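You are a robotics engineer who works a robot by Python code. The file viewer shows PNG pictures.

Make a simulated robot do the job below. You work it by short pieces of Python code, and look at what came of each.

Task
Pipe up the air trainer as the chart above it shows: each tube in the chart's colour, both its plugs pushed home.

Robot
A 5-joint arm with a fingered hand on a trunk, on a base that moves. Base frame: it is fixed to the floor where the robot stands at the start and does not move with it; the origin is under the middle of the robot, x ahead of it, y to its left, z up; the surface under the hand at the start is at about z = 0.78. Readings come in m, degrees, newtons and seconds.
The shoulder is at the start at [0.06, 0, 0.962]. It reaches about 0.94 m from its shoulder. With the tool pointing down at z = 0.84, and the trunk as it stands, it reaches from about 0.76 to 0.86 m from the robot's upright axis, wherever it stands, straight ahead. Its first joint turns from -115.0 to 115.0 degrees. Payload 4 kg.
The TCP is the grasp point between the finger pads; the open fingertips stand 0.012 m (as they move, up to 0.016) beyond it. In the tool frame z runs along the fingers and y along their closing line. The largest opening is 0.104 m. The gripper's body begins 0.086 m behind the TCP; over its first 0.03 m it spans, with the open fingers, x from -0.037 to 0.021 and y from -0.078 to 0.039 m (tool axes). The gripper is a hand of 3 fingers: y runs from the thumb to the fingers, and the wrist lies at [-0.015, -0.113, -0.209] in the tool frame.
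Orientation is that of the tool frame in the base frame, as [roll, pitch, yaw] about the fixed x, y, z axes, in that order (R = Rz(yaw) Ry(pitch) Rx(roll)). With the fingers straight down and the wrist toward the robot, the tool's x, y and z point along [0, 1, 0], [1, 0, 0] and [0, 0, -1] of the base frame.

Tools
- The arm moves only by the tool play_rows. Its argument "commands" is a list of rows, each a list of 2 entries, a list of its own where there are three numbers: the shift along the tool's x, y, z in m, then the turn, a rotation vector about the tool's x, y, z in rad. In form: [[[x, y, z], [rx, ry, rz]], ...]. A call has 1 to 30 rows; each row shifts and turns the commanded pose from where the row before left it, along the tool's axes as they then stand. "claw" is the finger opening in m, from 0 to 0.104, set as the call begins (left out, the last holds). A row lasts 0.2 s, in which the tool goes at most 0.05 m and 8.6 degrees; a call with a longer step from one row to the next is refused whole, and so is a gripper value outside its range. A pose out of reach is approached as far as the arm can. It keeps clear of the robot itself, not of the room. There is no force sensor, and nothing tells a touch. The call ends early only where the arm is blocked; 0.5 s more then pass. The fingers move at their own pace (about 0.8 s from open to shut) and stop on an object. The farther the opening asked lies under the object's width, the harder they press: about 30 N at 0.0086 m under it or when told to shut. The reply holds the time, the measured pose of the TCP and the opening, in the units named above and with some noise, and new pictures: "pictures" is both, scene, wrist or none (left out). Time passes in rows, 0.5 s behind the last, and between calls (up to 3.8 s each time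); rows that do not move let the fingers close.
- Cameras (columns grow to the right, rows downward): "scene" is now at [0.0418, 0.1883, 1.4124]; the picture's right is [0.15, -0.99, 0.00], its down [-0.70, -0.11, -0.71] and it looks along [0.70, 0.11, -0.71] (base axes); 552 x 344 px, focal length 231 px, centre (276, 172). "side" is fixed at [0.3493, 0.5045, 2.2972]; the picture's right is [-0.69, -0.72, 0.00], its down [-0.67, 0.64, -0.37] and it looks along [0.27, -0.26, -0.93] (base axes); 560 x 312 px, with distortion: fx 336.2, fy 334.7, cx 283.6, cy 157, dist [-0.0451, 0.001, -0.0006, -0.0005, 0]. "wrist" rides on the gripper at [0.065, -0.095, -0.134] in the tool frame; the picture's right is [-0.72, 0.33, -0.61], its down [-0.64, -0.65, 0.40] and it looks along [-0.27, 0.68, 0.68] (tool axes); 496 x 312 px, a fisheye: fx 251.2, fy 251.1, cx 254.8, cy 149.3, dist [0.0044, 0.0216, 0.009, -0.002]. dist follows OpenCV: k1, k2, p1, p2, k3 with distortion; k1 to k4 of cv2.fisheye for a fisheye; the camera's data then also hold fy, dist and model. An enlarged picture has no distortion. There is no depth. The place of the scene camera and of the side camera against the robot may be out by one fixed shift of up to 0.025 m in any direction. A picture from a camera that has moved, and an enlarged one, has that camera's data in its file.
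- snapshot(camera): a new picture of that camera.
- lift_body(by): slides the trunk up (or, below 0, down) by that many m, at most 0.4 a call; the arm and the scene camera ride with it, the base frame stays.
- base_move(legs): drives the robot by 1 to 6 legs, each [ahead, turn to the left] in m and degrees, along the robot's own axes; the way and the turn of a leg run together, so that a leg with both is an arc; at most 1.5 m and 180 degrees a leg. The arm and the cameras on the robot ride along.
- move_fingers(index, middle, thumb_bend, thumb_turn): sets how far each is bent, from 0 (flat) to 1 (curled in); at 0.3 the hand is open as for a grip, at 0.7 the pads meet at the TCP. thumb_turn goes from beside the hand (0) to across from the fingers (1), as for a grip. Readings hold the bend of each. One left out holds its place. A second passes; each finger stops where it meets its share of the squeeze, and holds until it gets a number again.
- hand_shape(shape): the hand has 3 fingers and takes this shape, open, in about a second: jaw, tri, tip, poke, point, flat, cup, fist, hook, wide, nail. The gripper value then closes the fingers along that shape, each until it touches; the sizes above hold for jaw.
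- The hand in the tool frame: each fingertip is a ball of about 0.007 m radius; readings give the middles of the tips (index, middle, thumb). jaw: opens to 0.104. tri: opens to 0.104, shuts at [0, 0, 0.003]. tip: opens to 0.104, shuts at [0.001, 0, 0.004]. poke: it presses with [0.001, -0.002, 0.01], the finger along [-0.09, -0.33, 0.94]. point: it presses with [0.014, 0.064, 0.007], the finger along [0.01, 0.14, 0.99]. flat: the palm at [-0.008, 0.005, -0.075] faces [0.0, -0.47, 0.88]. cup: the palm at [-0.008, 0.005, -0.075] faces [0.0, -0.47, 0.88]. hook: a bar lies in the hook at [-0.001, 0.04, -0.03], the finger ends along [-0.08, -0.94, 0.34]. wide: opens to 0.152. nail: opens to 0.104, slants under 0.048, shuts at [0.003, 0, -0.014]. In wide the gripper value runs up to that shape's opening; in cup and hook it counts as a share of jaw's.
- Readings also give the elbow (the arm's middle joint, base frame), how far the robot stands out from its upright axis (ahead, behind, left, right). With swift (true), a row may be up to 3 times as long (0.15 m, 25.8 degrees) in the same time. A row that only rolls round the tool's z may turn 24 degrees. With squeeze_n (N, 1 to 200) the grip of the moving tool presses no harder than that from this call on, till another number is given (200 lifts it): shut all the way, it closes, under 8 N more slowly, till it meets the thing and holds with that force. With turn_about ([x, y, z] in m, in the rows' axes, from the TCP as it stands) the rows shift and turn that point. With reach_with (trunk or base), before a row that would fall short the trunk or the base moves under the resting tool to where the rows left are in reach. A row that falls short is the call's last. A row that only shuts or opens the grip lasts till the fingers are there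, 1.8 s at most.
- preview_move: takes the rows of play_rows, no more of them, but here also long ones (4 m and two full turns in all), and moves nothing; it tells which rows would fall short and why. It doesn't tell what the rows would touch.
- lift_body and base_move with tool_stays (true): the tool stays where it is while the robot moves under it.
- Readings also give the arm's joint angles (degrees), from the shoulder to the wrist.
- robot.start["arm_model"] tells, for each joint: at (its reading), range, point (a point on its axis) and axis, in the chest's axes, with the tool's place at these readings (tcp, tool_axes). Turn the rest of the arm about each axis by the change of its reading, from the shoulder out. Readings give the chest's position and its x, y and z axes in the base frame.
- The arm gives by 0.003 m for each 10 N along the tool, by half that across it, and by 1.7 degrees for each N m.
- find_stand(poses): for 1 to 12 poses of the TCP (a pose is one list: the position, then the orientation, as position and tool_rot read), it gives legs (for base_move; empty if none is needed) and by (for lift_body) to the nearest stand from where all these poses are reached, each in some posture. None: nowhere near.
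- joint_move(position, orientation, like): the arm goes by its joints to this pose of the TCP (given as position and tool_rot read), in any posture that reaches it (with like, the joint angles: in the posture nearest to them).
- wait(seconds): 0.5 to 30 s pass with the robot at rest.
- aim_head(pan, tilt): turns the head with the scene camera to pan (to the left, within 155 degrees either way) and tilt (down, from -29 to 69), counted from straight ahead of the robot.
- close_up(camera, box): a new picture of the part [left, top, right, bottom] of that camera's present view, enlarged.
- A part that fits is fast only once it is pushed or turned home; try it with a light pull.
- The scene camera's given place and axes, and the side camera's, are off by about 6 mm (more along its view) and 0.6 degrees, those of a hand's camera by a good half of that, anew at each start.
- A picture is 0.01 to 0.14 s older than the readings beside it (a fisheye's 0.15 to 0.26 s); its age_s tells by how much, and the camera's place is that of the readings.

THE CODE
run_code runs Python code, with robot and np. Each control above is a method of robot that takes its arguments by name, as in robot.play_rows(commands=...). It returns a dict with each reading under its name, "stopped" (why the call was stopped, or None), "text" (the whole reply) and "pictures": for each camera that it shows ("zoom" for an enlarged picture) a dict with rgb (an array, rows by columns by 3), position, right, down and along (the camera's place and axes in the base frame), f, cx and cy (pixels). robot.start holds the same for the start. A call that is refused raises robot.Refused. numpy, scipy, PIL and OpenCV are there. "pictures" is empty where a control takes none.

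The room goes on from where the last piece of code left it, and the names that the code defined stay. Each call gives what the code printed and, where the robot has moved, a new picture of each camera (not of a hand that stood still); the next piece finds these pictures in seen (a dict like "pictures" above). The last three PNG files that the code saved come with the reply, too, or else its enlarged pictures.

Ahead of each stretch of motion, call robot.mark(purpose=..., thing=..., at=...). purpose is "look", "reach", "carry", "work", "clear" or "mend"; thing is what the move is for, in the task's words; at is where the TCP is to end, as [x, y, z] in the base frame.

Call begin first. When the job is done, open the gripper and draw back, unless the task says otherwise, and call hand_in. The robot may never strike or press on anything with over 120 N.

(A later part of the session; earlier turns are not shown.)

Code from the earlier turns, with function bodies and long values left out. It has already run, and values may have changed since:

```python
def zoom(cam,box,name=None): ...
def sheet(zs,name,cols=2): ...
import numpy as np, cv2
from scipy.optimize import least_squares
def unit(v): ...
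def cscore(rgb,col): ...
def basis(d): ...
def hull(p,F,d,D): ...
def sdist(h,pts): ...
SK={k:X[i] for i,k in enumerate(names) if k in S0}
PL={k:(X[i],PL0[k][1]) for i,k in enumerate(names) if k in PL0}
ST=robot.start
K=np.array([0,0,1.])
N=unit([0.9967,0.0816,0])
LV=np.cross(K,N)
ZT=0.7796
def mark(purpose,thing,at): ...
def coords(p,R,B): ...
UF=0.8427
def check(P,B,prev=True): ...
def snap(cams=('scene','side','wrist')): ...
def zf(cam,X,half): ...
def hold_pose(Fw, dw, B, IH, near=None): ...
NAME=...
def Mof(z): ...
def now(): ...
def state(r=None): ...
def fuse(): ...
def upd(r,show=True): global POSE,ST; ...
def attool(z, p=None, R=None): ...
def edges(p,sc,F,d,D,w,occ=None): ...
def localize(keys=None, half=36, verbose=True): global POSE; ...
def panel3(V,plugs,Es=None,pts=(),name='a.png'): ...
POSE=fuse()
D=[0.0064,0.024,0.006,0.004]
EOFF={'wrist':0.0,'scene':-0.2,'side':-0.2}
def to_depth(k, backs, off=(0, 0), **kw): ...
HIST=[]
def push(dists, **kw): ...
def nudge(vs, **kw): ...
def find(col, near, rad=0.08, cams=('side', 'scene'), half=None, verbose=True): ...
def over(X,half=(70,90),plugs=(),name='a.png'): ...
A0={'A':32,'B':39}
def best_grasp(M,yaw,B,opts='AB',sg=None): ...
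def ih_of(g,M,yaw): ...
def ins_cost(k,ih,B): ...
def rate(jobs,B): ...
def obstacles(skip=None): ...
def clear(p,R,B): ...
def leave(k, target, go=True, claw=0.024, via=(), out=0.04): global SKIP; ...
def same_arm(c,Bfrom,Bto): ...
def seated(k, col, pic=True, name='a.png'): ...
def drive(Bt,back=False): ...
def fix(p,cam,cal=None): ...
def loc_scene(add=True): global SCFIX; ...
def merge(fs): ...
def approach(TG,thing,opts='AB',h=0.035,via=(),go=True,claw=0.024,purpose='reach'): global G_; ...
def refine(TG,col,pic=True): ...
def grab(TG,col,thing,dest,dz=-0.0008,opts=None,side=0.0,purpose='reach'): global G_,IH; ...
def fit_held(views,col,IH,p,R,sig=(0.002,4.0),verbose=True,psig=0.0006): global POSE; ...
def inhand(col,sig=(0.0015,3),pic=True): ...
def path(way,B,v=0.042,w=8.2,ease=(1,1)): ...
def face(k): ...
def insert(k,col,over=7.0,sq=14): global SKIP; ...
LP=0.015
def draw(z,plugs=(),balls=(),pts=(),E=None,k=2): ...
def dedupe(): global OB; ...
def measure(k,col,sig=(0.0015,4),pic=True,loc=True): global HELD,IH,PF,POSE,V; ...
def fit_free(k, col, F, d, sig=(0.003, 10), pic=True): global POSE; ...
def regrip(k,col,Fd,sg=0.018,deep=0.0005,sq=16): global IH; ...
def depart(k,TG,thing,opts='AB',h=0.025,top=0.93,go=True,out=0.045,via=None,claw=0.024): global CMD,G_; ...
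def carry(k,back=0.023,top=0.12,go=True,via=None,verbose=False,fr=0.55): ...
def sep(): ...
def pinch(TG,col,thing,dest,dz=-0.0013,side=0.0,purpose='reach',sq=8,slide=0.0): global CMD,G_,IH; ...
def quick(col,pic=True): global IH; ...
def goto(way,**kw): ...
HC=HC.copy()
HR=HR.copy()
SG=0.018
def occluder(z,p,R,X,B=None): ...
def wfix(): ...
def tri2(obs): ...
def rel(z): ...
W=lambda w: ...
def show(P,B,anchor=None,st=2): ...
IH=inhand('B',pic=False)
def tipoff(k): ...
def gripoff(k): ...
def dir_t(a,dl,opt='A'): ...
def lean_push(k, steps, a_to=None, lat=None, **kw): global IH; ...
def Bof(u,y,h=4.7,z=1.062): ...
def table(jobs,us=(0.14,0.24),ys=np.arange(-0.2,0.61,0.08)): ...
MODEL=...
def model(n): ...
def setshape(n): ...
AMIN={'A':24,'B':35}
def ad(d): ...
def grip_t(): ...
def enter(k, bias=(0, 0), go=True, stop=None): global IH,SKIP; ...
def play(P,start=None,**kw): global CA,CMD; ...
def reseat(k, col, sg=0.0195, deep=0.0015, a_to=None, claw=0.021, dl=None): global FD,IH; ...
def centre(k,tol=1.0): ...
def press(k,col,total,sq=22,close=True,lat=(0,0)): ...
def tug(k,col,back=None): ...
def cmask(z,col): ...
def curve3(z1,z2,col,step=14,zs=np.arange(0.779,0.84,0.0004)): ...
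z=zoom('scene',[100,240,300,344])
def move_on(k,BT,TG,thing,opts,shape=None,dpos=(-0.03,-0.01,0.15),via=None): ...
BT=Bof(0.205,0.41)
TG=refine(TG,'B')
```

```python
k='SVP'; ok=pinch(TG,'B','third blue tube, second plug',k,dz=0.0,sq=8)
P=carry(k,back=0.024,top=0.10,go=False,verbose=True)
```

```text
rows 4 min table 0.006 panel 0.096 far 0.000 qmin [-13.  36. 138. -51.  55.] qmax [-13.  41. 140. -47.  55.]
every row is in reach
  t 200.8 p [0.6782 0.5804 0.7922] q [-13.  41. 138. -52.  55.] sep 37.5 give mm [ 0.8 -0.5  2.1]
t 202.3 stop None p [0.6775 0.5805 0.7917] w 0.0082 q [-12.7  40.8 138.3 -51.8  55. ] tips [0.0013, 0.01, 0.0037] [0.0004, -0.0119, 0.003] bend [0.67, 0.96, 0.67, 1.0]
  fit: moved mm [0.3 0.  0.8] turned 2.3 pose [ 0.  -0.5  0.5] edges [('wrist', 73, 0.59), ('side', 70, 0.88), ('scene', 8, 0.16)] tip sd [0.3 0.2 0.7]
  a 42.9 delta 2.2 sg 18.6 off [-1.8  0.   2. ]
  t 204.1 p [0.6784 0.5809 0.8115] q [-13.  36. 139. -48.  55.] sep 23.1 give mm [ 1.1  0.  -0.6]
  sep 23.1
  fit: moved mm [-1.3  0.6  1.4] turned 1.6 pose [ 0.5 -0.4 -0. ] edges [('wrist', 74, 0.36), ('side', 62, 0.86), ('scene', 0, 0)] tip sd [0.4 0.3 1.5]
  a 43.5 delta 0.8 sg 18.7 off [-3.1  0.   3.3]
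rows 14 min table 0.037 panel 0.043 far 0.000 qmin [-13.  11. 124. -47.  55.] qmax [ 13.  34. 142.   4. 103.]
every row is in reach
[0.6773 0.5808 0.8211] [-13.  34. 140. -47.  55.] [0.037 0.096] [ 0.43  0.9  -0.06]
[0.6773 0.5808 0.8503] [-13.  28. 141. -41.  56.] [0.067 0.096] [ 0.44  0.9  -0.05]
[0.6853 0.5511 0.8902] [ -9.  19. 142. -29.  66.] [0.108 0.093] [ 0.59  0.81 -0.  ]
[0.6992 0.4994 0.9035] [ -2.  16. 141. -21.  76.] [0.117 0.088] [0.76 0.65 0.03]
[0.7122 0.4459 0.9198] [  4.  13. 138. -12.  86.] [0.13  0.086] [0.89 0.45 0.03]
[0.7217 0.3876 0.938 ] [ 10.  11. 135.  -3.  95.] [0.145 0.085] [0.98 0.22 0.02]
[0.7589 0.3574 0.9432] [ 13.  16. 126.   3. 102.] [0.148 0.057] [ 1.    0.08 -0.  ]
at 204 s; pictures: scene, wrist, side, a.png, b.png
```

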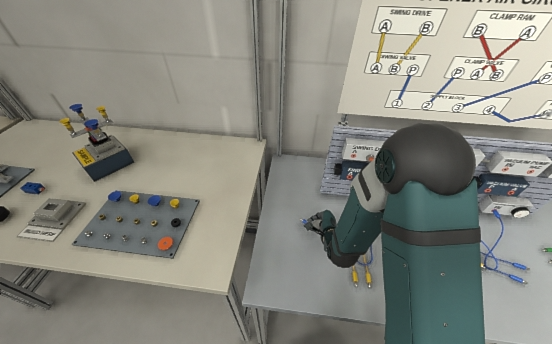

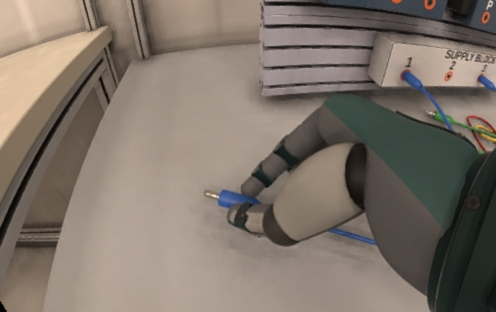

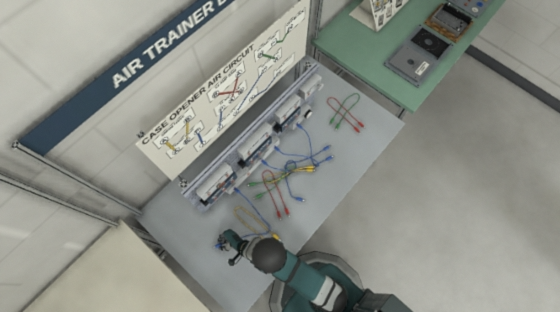

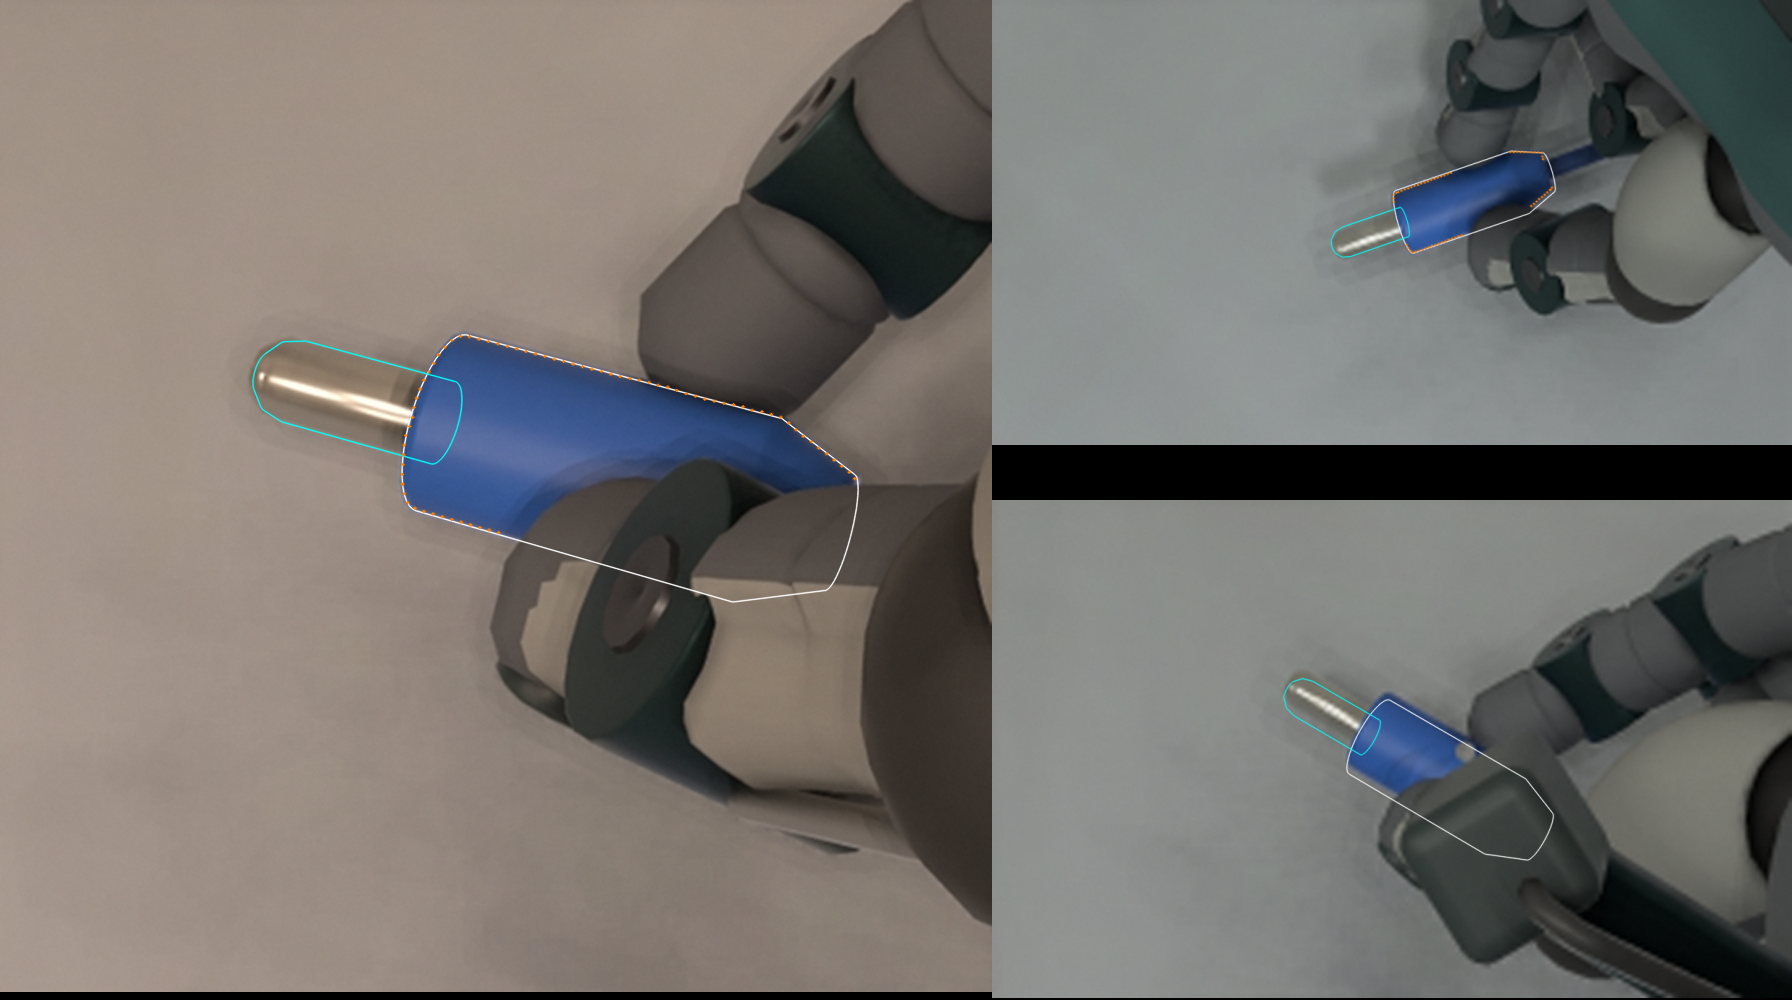

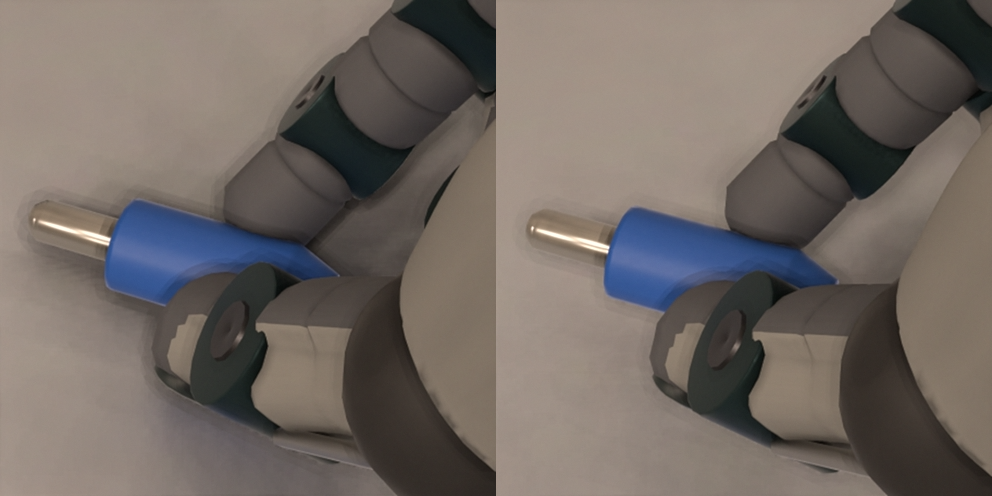

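```python
P=carry(k,back=0.024,top=0.10); wfix(); print('sep',sep()); measure(k,'B'); sheet(HIST[-2:],'b.png')
```

```text
rows 14 min table 0.037 panel 0.043 far 0.000 qmin [-13.  11. 124. -47.  55.] qmax [ 13.  34. 142.   4. 103.]
every row is in reach
  t 207.3 p [0.7719 0.3592 0.9383] q [ 12.  18. 124.   4. 103.] sep 21.3 give mm [-0.7 -0.1 -1.1]
sep 21.328619270829513
  localize [('SDB', 0.7), ('SVA', 0.7), ('SVB', 0.7), ('SVP', 0.7), ('CVP', 0.7), ('CVA', 0.7), ('S2', 0.7)] shift mm [ 1.1 -1.6  1.7] deg [ 0.02 -0.01 -0.02] res [-0.2 -0.2 -0.1 -0.1  0.2  0.1 -0.   0.5  0.2 -0.3  0.   0.5 -0.2 -0.8]
  fit: moved mm [0.3 0.1 0.1] turned 3.8 pose [-0.2  0.  -0. ] edges [('wrist', 71, 0.34), ('side', 42, 0.7), ('scene', 35, 0.73)] tip sd [0.3 0.2 1.3]
  a 40.4 delta 3.0 sg 18.4 off [-3.   0.2  3.5]
  tip off [-8.7 -4.2  1.3] face off [-23.6  -3.2   1. ] dir deg [-3.9  1.2]
at 208 s; pictures: scene, wrist, side, a.png, b.png
```

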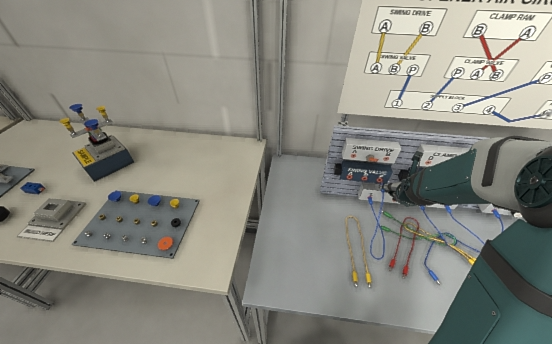

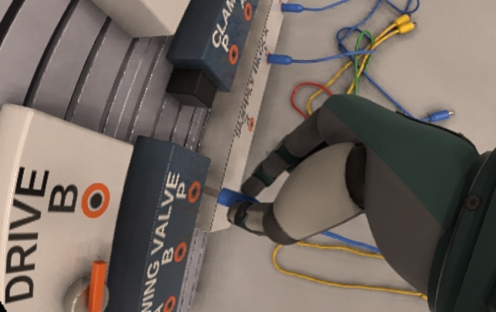

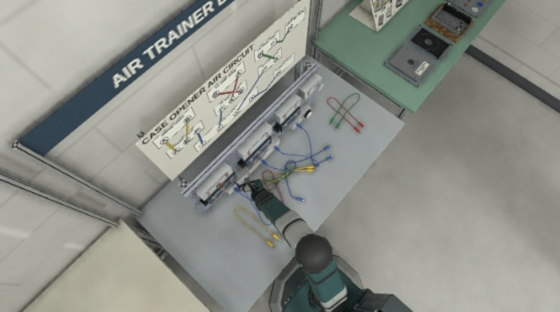

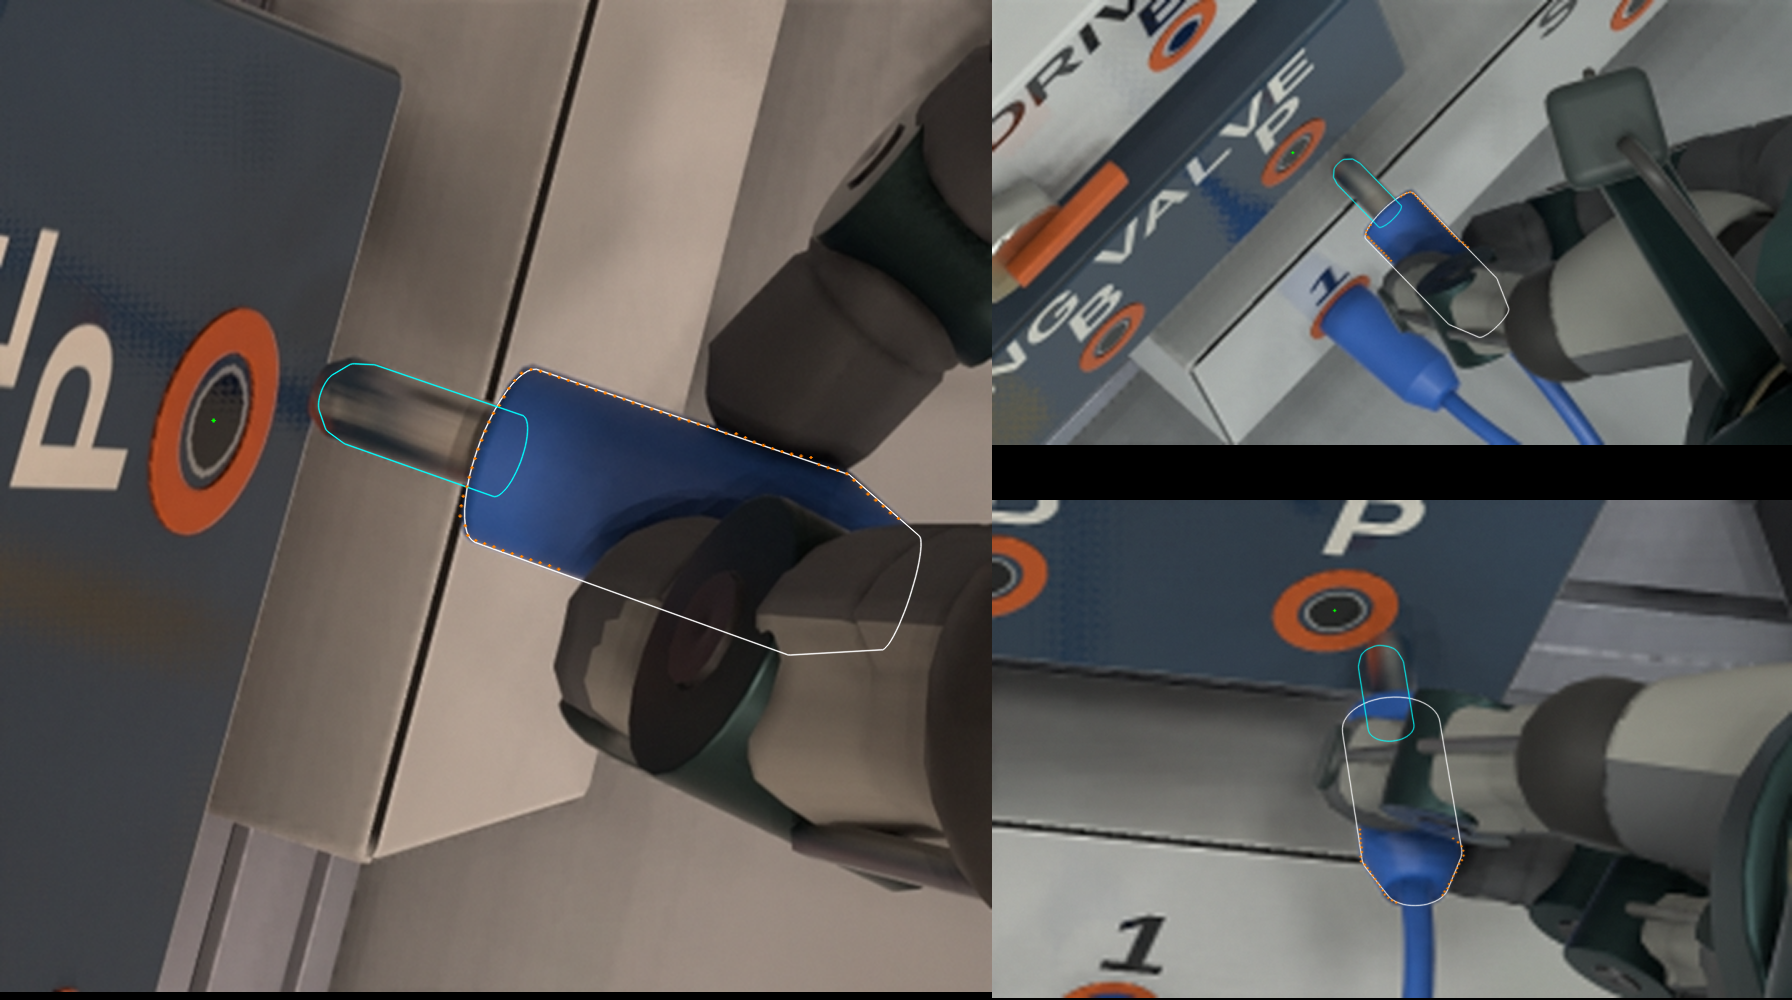

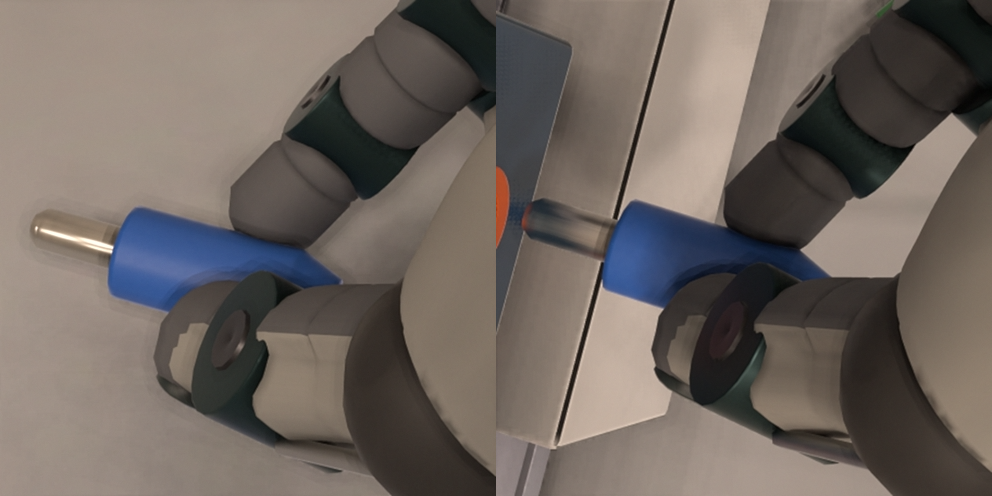

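```python
def fit_held(views,col,IH,p,R,sig=(0.002,4.0),verbose=True,psig=0.0006):
    global POSE
    F0=p+R@IH[0]; d0=R@IH[1]; a,b=basis(d0); M0=F0-d0*SG
    tp=np.array(ST['fingertips']); mid=p+R@(tp[0]+tp[2])/2; yy=R[:,1]
    def mk(x,z=None):
        d=unit(d0+a*x[3]+b*x[4]); return M0+x[:3]+d*SG+(x[5:8] if z is not None and z['cam']!='wrist' else 0),d
    SC=[cscore(z['rgb'],col) for z in views]; x=np.zeros(8)
    for w in(0.004,0.003,0.002,0.0016,0.0014):
        Es=[]; Hs=[]
        for z,sc in zip(views,SC):
            F,d=mk(x,z); wp=max(2,w*z['f']/((F-z['position'])@z['along'])); oc=occluder(z,p,R,F-d*SG); Es.append(edges(z,sc,F,d,D,wp,oc))
            Ea=edges(z,sc,F,d,D,wp); Hs.append(Ea[~oc(Ea)] if len(Ea) else Ea)
        def f(x):
            F,d=mk(x); c=F+d*((mid-F)@d)
            r=[x[:3]/sig[0],x[3:5]/np.radians(sig[1]),[((c-mid)@yy)/0.0006],x[5:]/psig]
            for z,E,H in zip(views,Es,Hs):
                h=hull(z,*mk(x,z),D); s_=1.0 if z['cam']=='wrist' else 0.6
                if len(E)>5:
                    e=(sdist(h,E)-EOFF[z['cam']])/s_; r.append(np.sign(e)*np.sqrt(np.log1p(e*e))*0.4)
                if len(H)>3:   # edges near the fingers count only where they lie outside the outline
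                    e=np.maximum(0,sdist(h,H)-EOFF[z['cam']]-0.3)/s_; r.append(np.sqrt(np.log1p(e*e/4))*0.8)
            return np.concatenate(r)
        s=least_squares(f,x,x_scale=[.001]*3+[.02]*2+[.001]*3); x=s.x
    F,d=mk(x); J=s.jac; Cv=np.linalg.inv(J.T@J); G=np.c_[np.eye(3),a*0.03,b*0.03,np.eye(3)]; sd=np.sqrt(np.diag(G@Cv@G.T))
    IH2=(R.T@(F-p),R.T@d); c=IH2[0]+IH2[1]*((((tp[0]+tp[2])/2)-IH2[0])@IH2[1])
    if verbose:
        print('  fit: moved mm',(R.T@x[:3]*1000).round(1),'turned %.1f'%np.degrees(np.hypot(*x[3:5])),'pose',(x[5:]*1000).round(1),'edges',[(z['cam'],len(E),len(H),round(float(np.median(abs(sdist(hull(z,*mk(x,z),D),E)))),2) if len(E) else 0) for z,E,H in zip(views,Es,Hs)],'tip sd',(sd*1000).round(1))
        print('  a %.1f delta %.1f sg %.1f off'%(np.degrees(np.arctan2(IH2[1][2],abs(IH2[1][0]))),np.degrees(np.arcsin(IH2[1][1])),(IH2[0]-c)@IH2[1]*1000),((c-(tp[0]+tp[2])/2)*1000).round(1))
    POSE=(p+x[5:],R)
    for z in views:
        if z['cam']=='wrist': z['position']=z['position']+x[5:]
    return IH2,Es
measure(k,'B',sig=(0.002,5))
```

```text
localize [('SDB', 0.7), ('SVA', 0.7), ('SVB', 0.7), ('SVP', 0.7), ('CVP', 0.7), ('CVA', 0.7), ('S2', 0.7)] shift mm [ 1.1 -1.6  1.7] deg [ 0.02 -0.01 -0.02] res [-0.2 -0.2 -0.1 -0.1  0.2  0.1 -0.   0.5  0.2 -0.3 -0.   0.5 -0.2 -0.8]
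  fit: moved mm [ 0.1 -0.4 -0.7] turned 4.3 pose [-0.1  0.3  0.1] edges [('wrist', 59, 3, 0.58), ('side', 41, 5, 0.73), ('scene', 33, 19, 0.55)] tip sd [0.2 0.2 0.7]
  a 36.9 delta 0.4 sg 17.8 off [-2.4 -0.1  3.2]
  tip off [-9.1 -3.9  4.7] face off [-24.   -2.9   3.2] dir deg [-3.9  5.5]
at 208 s; pictures: a.png
```

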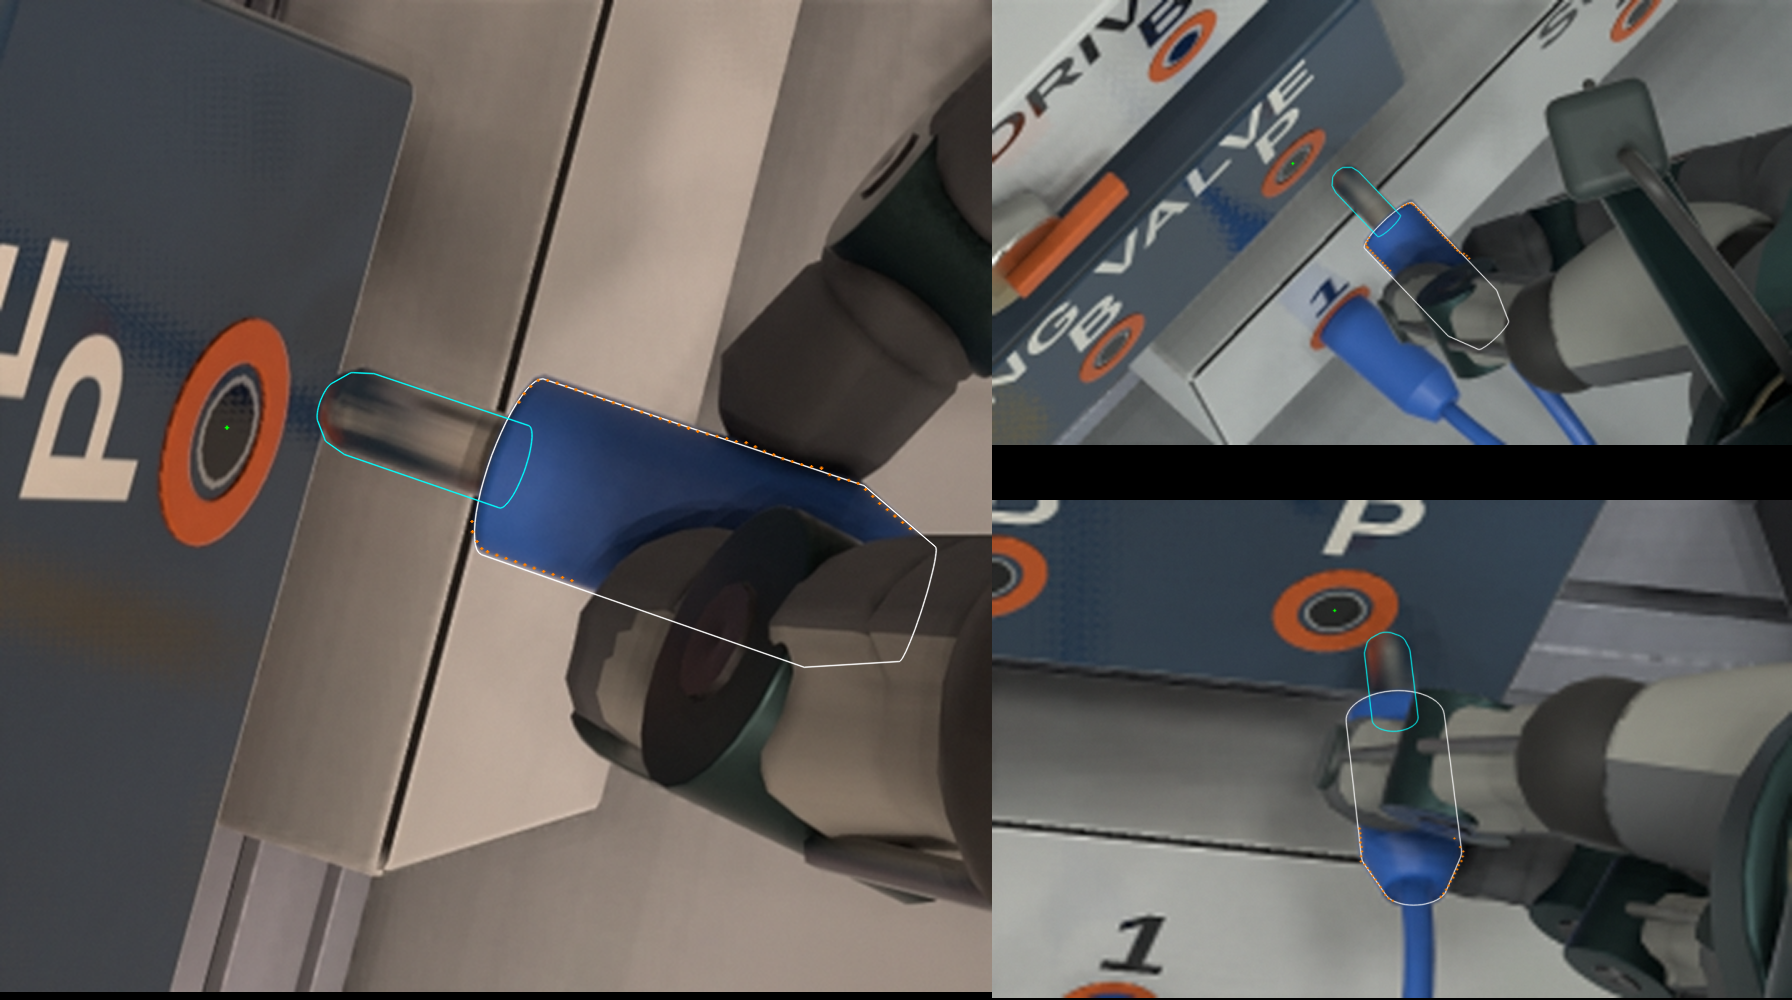

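```python
enter(k,bias=(0,0.4),stop=-0.002); wfix(); measure(k,'B',sig=(0.0015,3))
```

```text
rows 1 min table 0.145 panel 0.035 far 0.000 qmin [ 12.  19. 118.  13.  98.] qmax [ 12.  19. 118.  13.  98.]
every row is in reach
  t 208.4 p [0.7794 0.3612 0.9383] q [ 12.  20. 118.  12.  98.] sep 23.3 give mm [-0.3  1.2 -1.1]
  localize [('SDB', 0.7), ('SVP', 0.7)] shift mm [ 1.3 -1.6  0.6] deg [ 0.01  0.02 -0.01] res [-0.1 -0.1  0.1 -0.1]
  fit: moved mm [ 0.3 -0.4  0.3] turned 1.7 pose [-0.3  0.6  0.1] edges [('wrist', 61, 1, 0.49), ('side', 38, 1, 0.84), ('scene', 35, 13, 0.32)] tip sd [0.2 0.2 0.6]
  a 35.7 delta -0.8 sg 18.7 off [-2.1 -0.3  2.9]
  tip off [-1.5  0.8  1.3] face off [-16.5   0.7   0.9] dir deg [0.5 1.9]
at 208 s; pictures: scene, wrist, side, a.png
```

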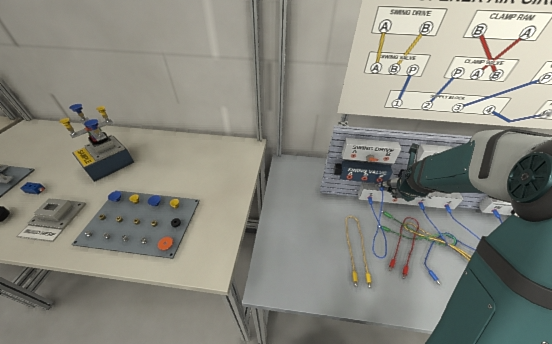

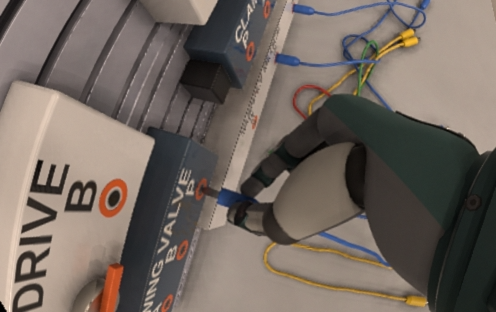

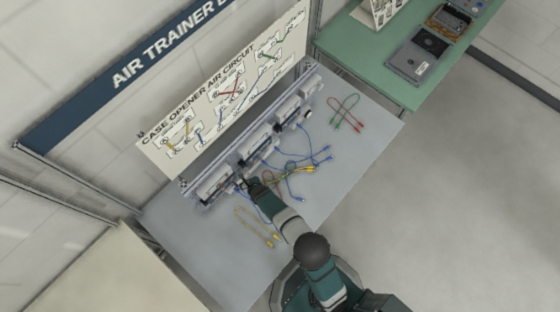

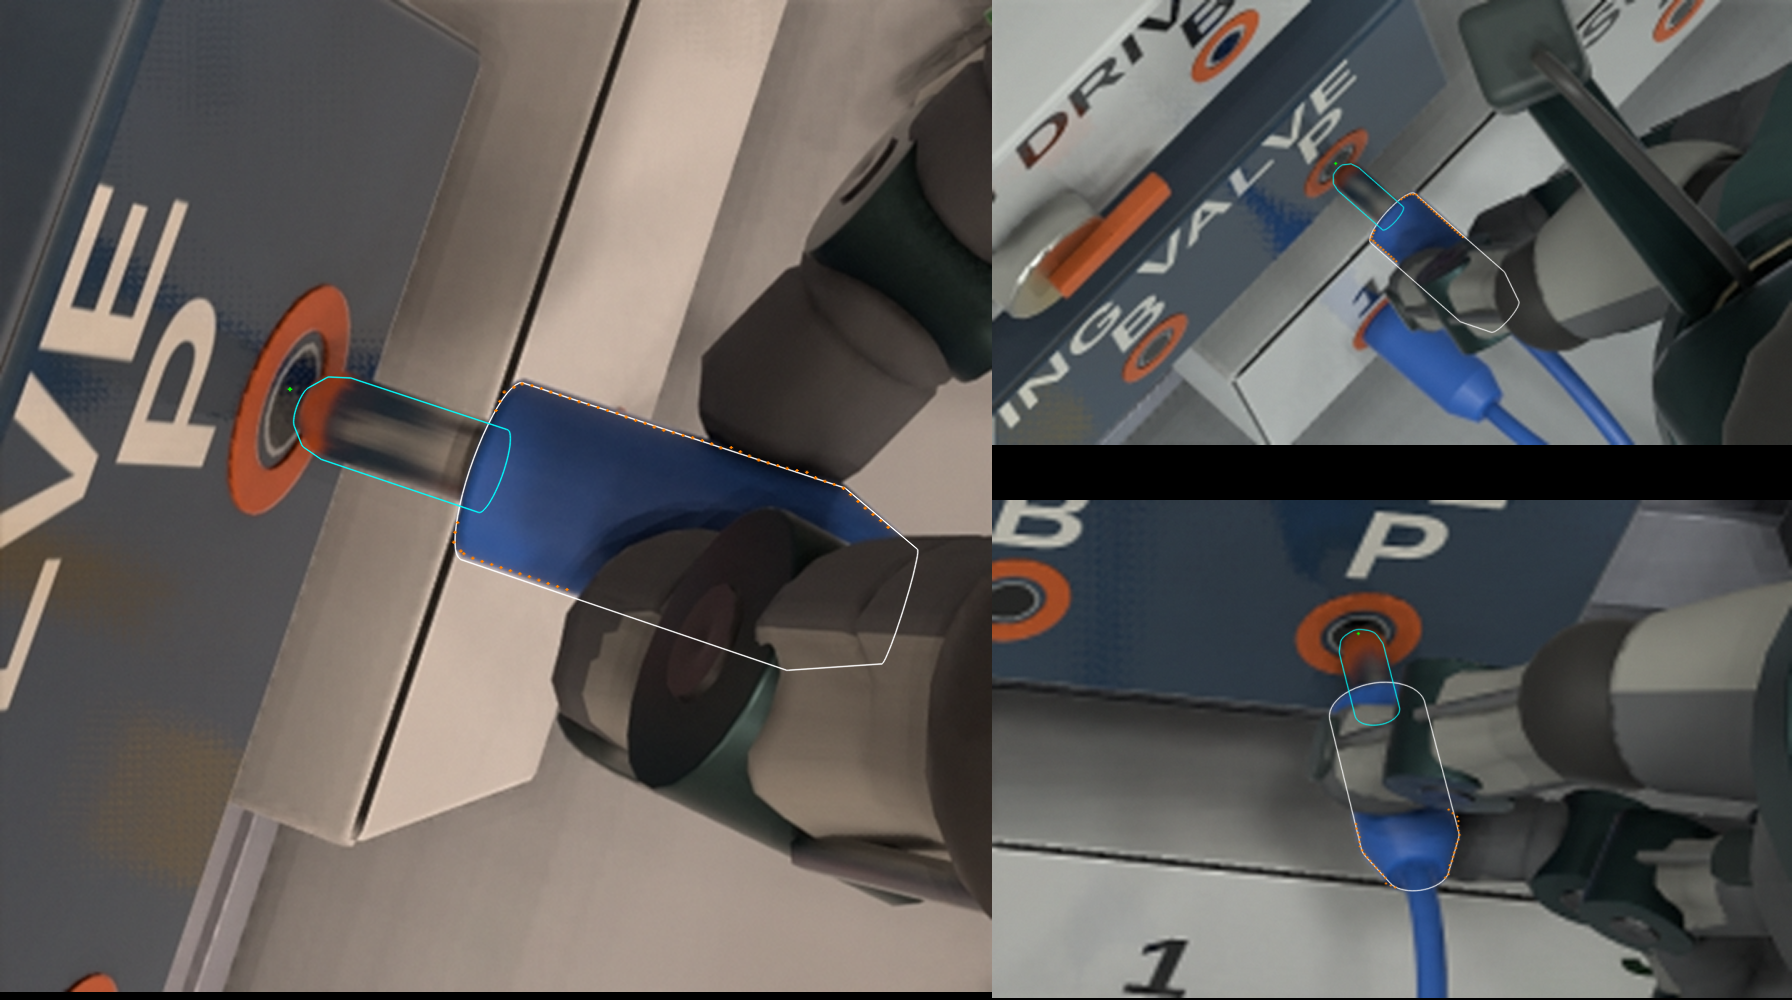

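```python
def enter(k,bias=(0,0),go=True,stop=None,extra=0.0):
    # the pin's tip to the mouth, in, and the grip onto the axis; the hand leans no nearer the panel than AMIN
    global IH
    p,R,q,B=state(); a,dl,opt=ad(IH[1]); n=dir_t(max(a,AMIN[opt]),dl,opt); g,sg=grip_t(); tip=IH[0]+IH[1]*LP; o=(LV*bias[0]+K*bias[1])*1e-3
    t=tipoff(k); t0=t[0]*1e-3; ds=[-0.0025,0.0005,0.003] if t0<-0.004 else [0.0005,0.003]
    if t0<-0.012 or (t0<-0.006 and np.hypot(t[1],t[2])>2.5): ds=[min(-0.005,t0*.55)]+ds
    if stop is not None: ds=[d for d in ds if d<=stop]
    P=[hold_pose(SK[k]+N*d+o,N,B,(tip,n)) for d in ds]
    if stop is None:
        G0=P[-1][0]+P[-1][1]@g; G1=SK[k]+N*(0.0052-LP-sg)+o; m=1 if a>=AMIN[opt]-1 else 3
        P+=[hold_pose(G0+(G1-G0)*(i+1)/m,N,B,(g,n)) for i in range(m)]
        if extra: P+=[hold_pose(G1+N*e*1e-3,N,B,(g,n)) for e in np.linspace(0,extra,int(np.ceil(extra/2.2))+1)[1:]]
    if check(P,B) and go:
        mark('work','plug into socket '+NAME[k],hold_pose(SK[k],N,B,(g+n*sg,n))[0]); play(P)
        if stop is None: IH=(g+n*sg,n)
enter(k,bias=(0,0.2),extra=3.0); wfix(); measure(k,'B',sig=(0.002,3)); print(gripoff(k))
```

```text
rows 5 min table 0.145 panel 0.023 far 0.000 qmin [ 12.  20. 114.  16.  99.] qmax [ 12.  21. 116.  16.  99.]
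every row is in reach
  t 209.9 p [0.7896 0.3616 0.9373] q [ 12.  21. 115.  16.  99.] sep 12.4 give mm [-0.5  1.2 -1.8]
  localize [('SDB', 0.7), ('CVA', 0.7), ('S2', 0.7)] shift mm [ 1.  -1.2  0.6] deg [-0.1   0.06 -0.1 ] res [-0.2  0.   0.1  0.4  0.2 -0.8]
  fit: moved mm [-0.  -0.1 -0. ] turned 0.0 pose [0. 0. 0.] edges [('wrist', 0, 0, 0), ('side', 0, 0, 0), ('scene', 0, 2, 0)] tip sd [2.  2.1 2.3]
  a 35.7 delta -0.8 sg 19.2 off [-2.2  0.   3. ]
  PLUG NOT SEEN IN THE HAND
  tip off [ 8.6 -0.1 -0.8] face off [-6.4 -0.1 -0.9] dir deg [-0.1  0.2]
[-25.6333  -0.0792  -0.9186]
at 210 s; pictures: scene, wrist, side, a.png
```

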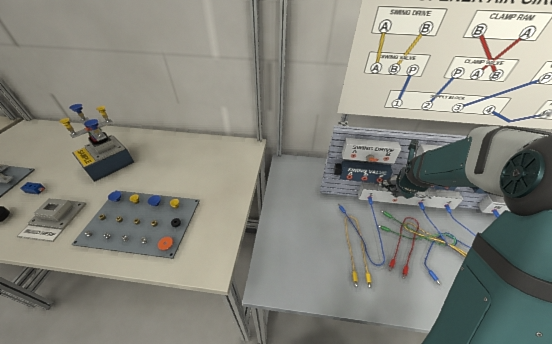

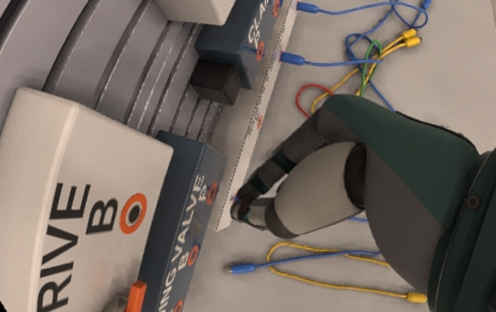

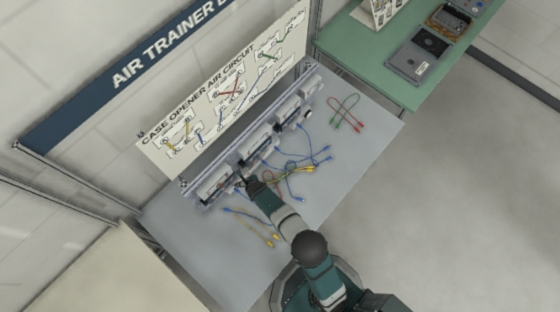

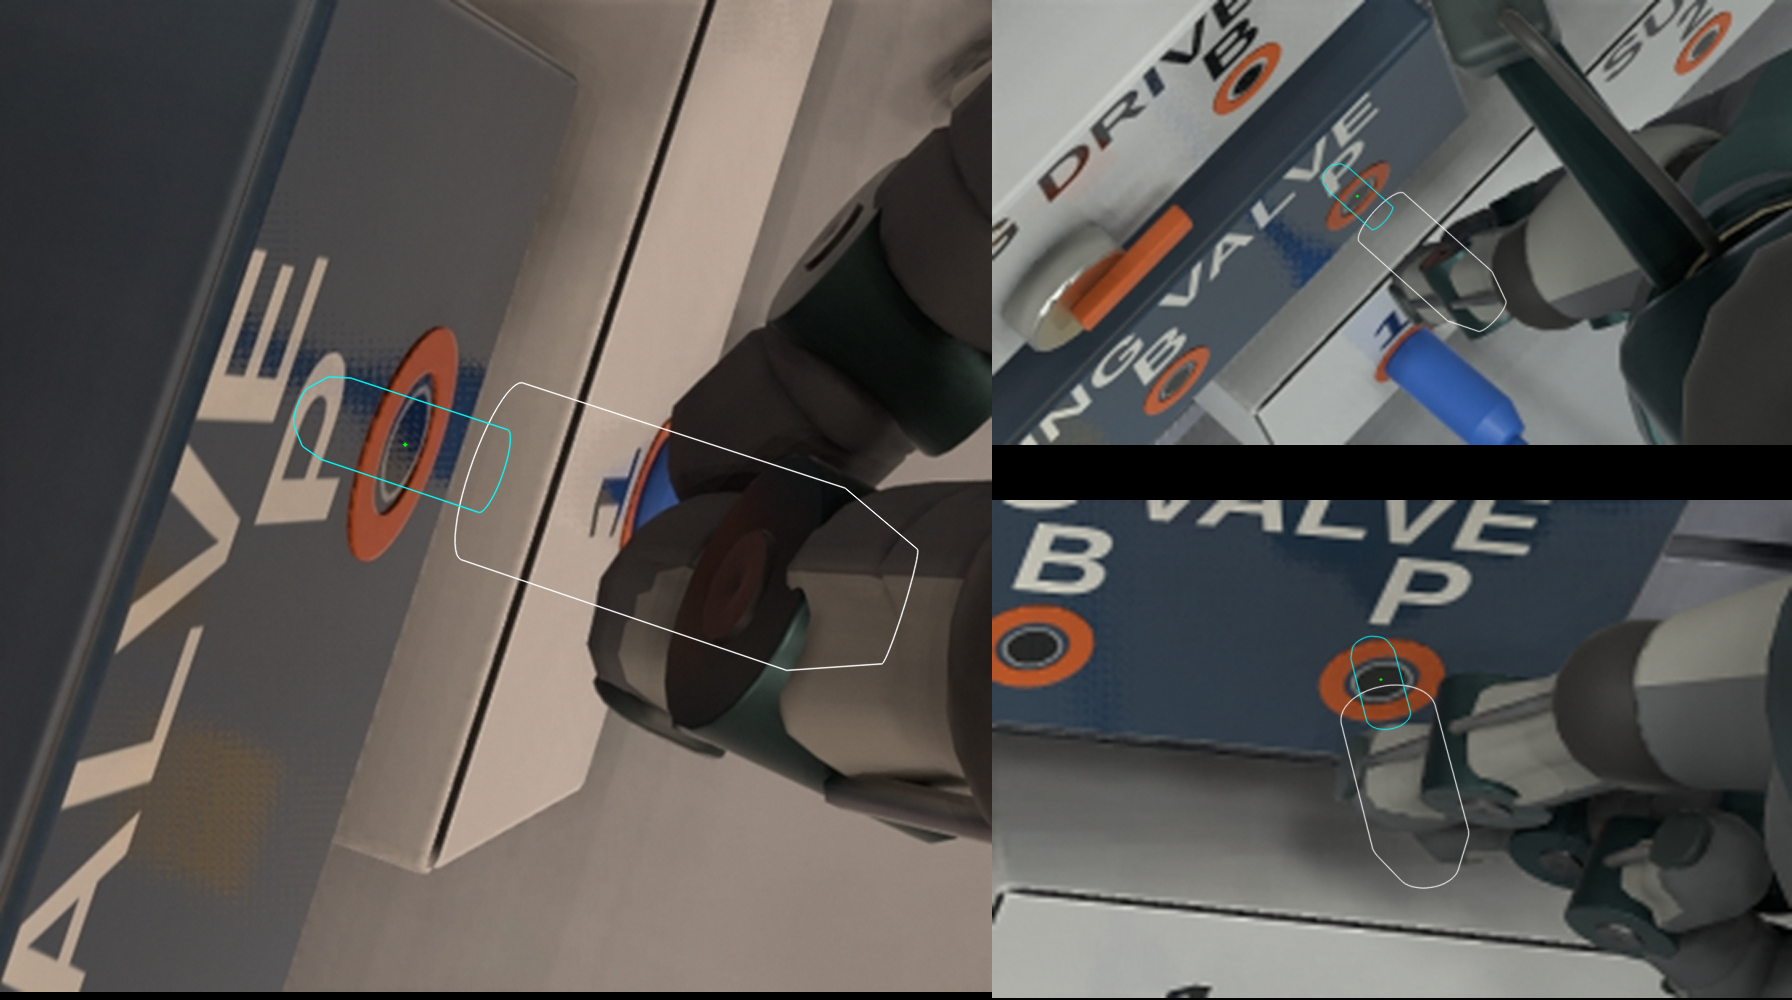

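```python
fs=find('B',np.array([0.765,0.46,0.788]),0.06,cams=('side','scene','wrist')); TG=merge(fs); print(TG[0],np.degrees(TG[1]))
X=np.array([0.70,0.43,0.79]); sheet([draw(zf('side',X,36),k=2)],'a.png',1); sheet([draw(zf('scene',X,50),k=2)],'b.png',1)
p,R,q,B=state()
for sh in('tip','nail'):
    model(sh)
    for o in 'AB':
        g=best_grasp(*TG,B,o); print(sh,o,g[0],g[2].round(0),np.degrees(g[5]).round(0),np.round(clear(g[3],g[4],B)[:2],3))
model('tip')
```

```text
found B side [0.7813 0.459  0.788 ] yaw 33.4 good edges 100
  found B scene [0.7808 0.459  0.788 ] yaw 33.6 good edges 112
  found B wrist [0.7809 0.46   0.788 ] yaw 33.7 good edges 93
[0.781  0.4593 0.788 ] 33.58678122290163
tip A 218.43487297018095 [-10. -17.  42.] [  -5.   58.   69.   74. -153.] [ 0.008 -0.043]
tip B 14.02741609692019 [44.  1. 14.] [  3.  45. 126. -45.  59.] [0.007 0.011]
nail A 233.17384555525237 [  5. -39.  -4.] [  -5.   48.   91.   36. -115.] [-0.018  0.003]
nail B 20.054769007405273 [43.  1. 15.] [  2.  47. 124. -44.  58.] [-0.003  0.001]
at 210 s; pictures: a.png, b.png
```

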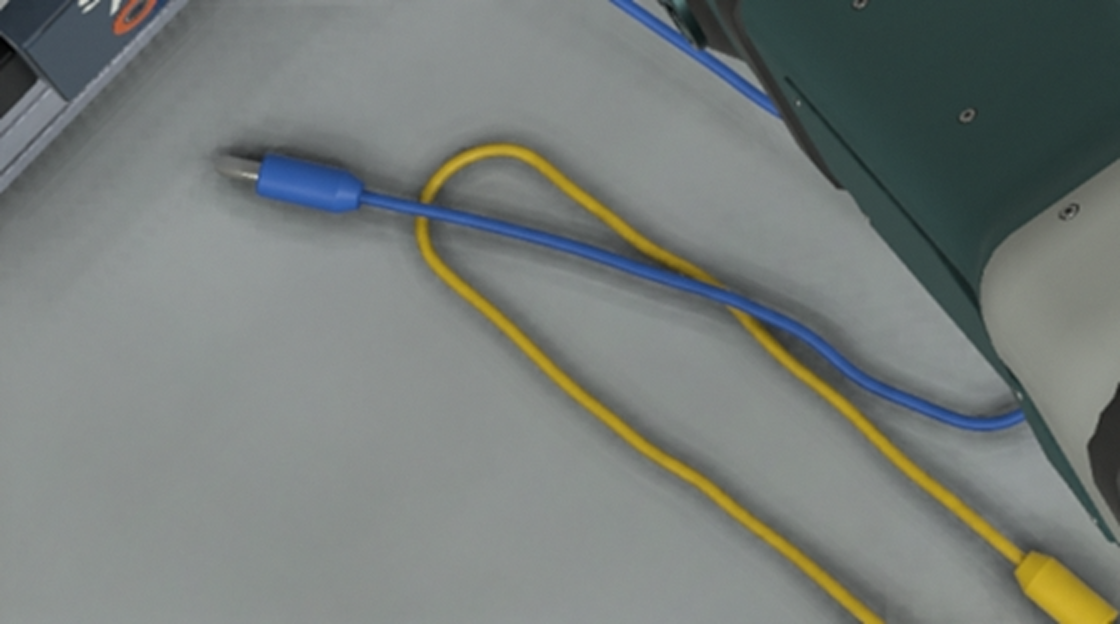

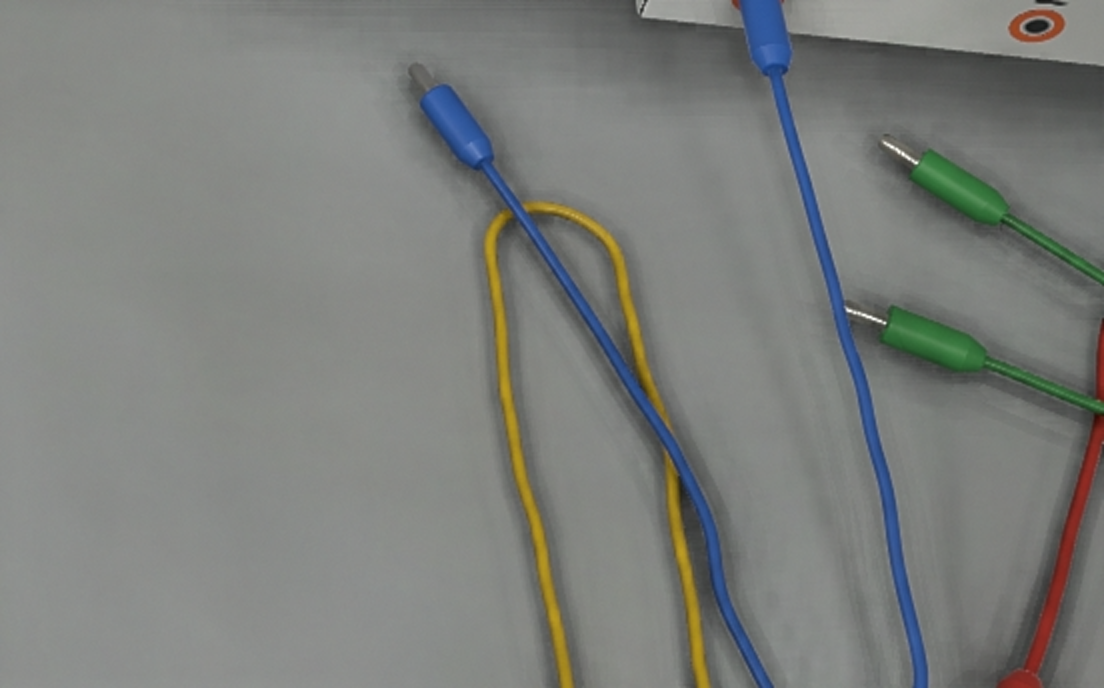

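```python
def onu(z,u,v,U=None):
    d=(u-z['cx'])/z['f']*z['right']+(v-z['cy'])/z['f']*z['down']+z['along']; return z['position']+d*(((UF if U is None else U)-z['position']@N)/(d@N))
z=zf('scene',X,50); c=onu(z,642/2,17/2); print('corner v,z',c@LV,c[2],'S1 v',SK['S1']@LV)
model('nail')
for a_ in(36,39,42):
    A0['B']=a_-5; g=best_grasp(*TG,B,'B'); C=g[3]+HC@g[4].T; print(g[2].round(0)); print(np.c_[(C@N+HR-UF)*1000,(C@LV-c@LV)*1000,(C[:,2]-ZT)*1000,HR*1000][[0,1,2,3,4,5,8,9,10,11,16]].round(0).T)
MODEL['nail']['A0']['B']=35; model('tip')
```

```text
corner v,z 0.33794035225083285 0.8228084598226806 S1 v 0.304197390515597
[39.  2. 17.]
[[ -11.  -37.   -2.    2.  -26.  -54.  -34.  -14.  -31.  -42. -101.]
 [  42.   68.   28.    5.    7.   78.   37.   15.   -8.    4.  103.]
 [   5.    6.    9.   27.   65.   10.   11.    8.   41.   64.  153.]
 [   7.    8.    8.   11.   13.    8.    9.   10.   11.   24.   19.]]
[41.  2. 16.]
[[ -11.  -37.   -3.    0.  -28.  -53.  -34.  -15.  -33.  -45. -104.]
 [  41.   68.   28.    4.    6.   78.   37.   15.   -8.    4.  102.]
 [   5.    6.    9.   26.   64.   10.   10.    8.   40.   62.  152.]
 [   7.    8.    8.   11.   13.    8.    9.   10.   11.   24.   19.]]
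[43.  1. 15.]
[[ -11.  -37.   -4.   -1.  -31.  -53.  -35.  -16.  -35.  -48. -107.]
 [  41.   68.   27.    3.    5.   79.   37.   15.   -9.    3.  100.]
 [   5.    6.    9.   25.   62.    9.   10.    7.   38.   59.  150.]
 [   7.    8.    8.   11.   13.    8.    9.   10.   11.   24.   19.]]
at 210 s; pictures: 1485_zoom.png
```

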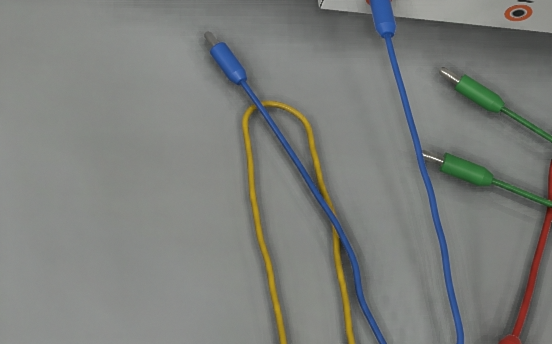

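```python
mark('mend','third blue tube, second plug',TG[0])
p,R,q,B=state(); c0=coords(p,R,B); model('nail'); A0['B']=33
G_=best_grasp(*TG,B,'B'); cg=coords(G_[3],G_[4],B); print(G_[2],np.degrees(cg[3:]))
model('tip'); c1=cg+np.r_[-N*0.075-LV*0.0+K*0.115,0,0]; c1[3:]=cg[3:]*.7+c0[3:]*.3
P=path([c0,c0+np.r_[-N*0.03,0,0],c1],B)
if check(P,B): play(P)
setshape('nail'); A0['B']=33
p,R,q,B=state(); P=path([coords(p,R,B),cg+np.r_[-N*0.04+K*0.06,0,0],cg+np.r_[-N*0.02+K*0.03,0,0]],B,v=0.03)
if check(P,B): play(P,claw=0.024)
TG=refine(TG,'B')
```

```text
[39.9804  1.6073 16.3993] [128.9467  55.675 ]
rows 8 min table 0.106 panel 0.041 far 0.000 qmin [  3.  14. 118. -22.  69.] qmax [ 13.  19. 139.  14.  99.]
every row is in reach
  t 212.7 p [0.7065 0.4581 0.8904] q [  2.  18. 139. -22.  69.] sep 10.3 give mm [-1.2  1.3  0.1]
t 213.8 stop None p [0.7063 0.458  0.8902] w 0.0948 q [  2.5  18.2 139.4 -21.7  68.9] tips [0.0003, 0.0522, 0.0045] [-0.0001, -0.0565, 0.0031] bend [0.34, 0.94, 0.34, 0.98]
rows 6 min table 0.028 panel 0.018 far 0.000 qmin [  2.  20. 129. -39.  56.] qmax [  3.  40. 139. -25.  66.]
every row is in reach
  t 215.8 p [0.7603 0.4625 0.8044] q [  2.  40. 129. -40.  56.] sep 42.4 give mm [-2.1  1.3 -0.9]
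  refine mm [-1.3  0.4 -1.6] deg -0.3 edges 111 res 0.81
at 216 s; pictures: scene, wrist, side, a.png
```

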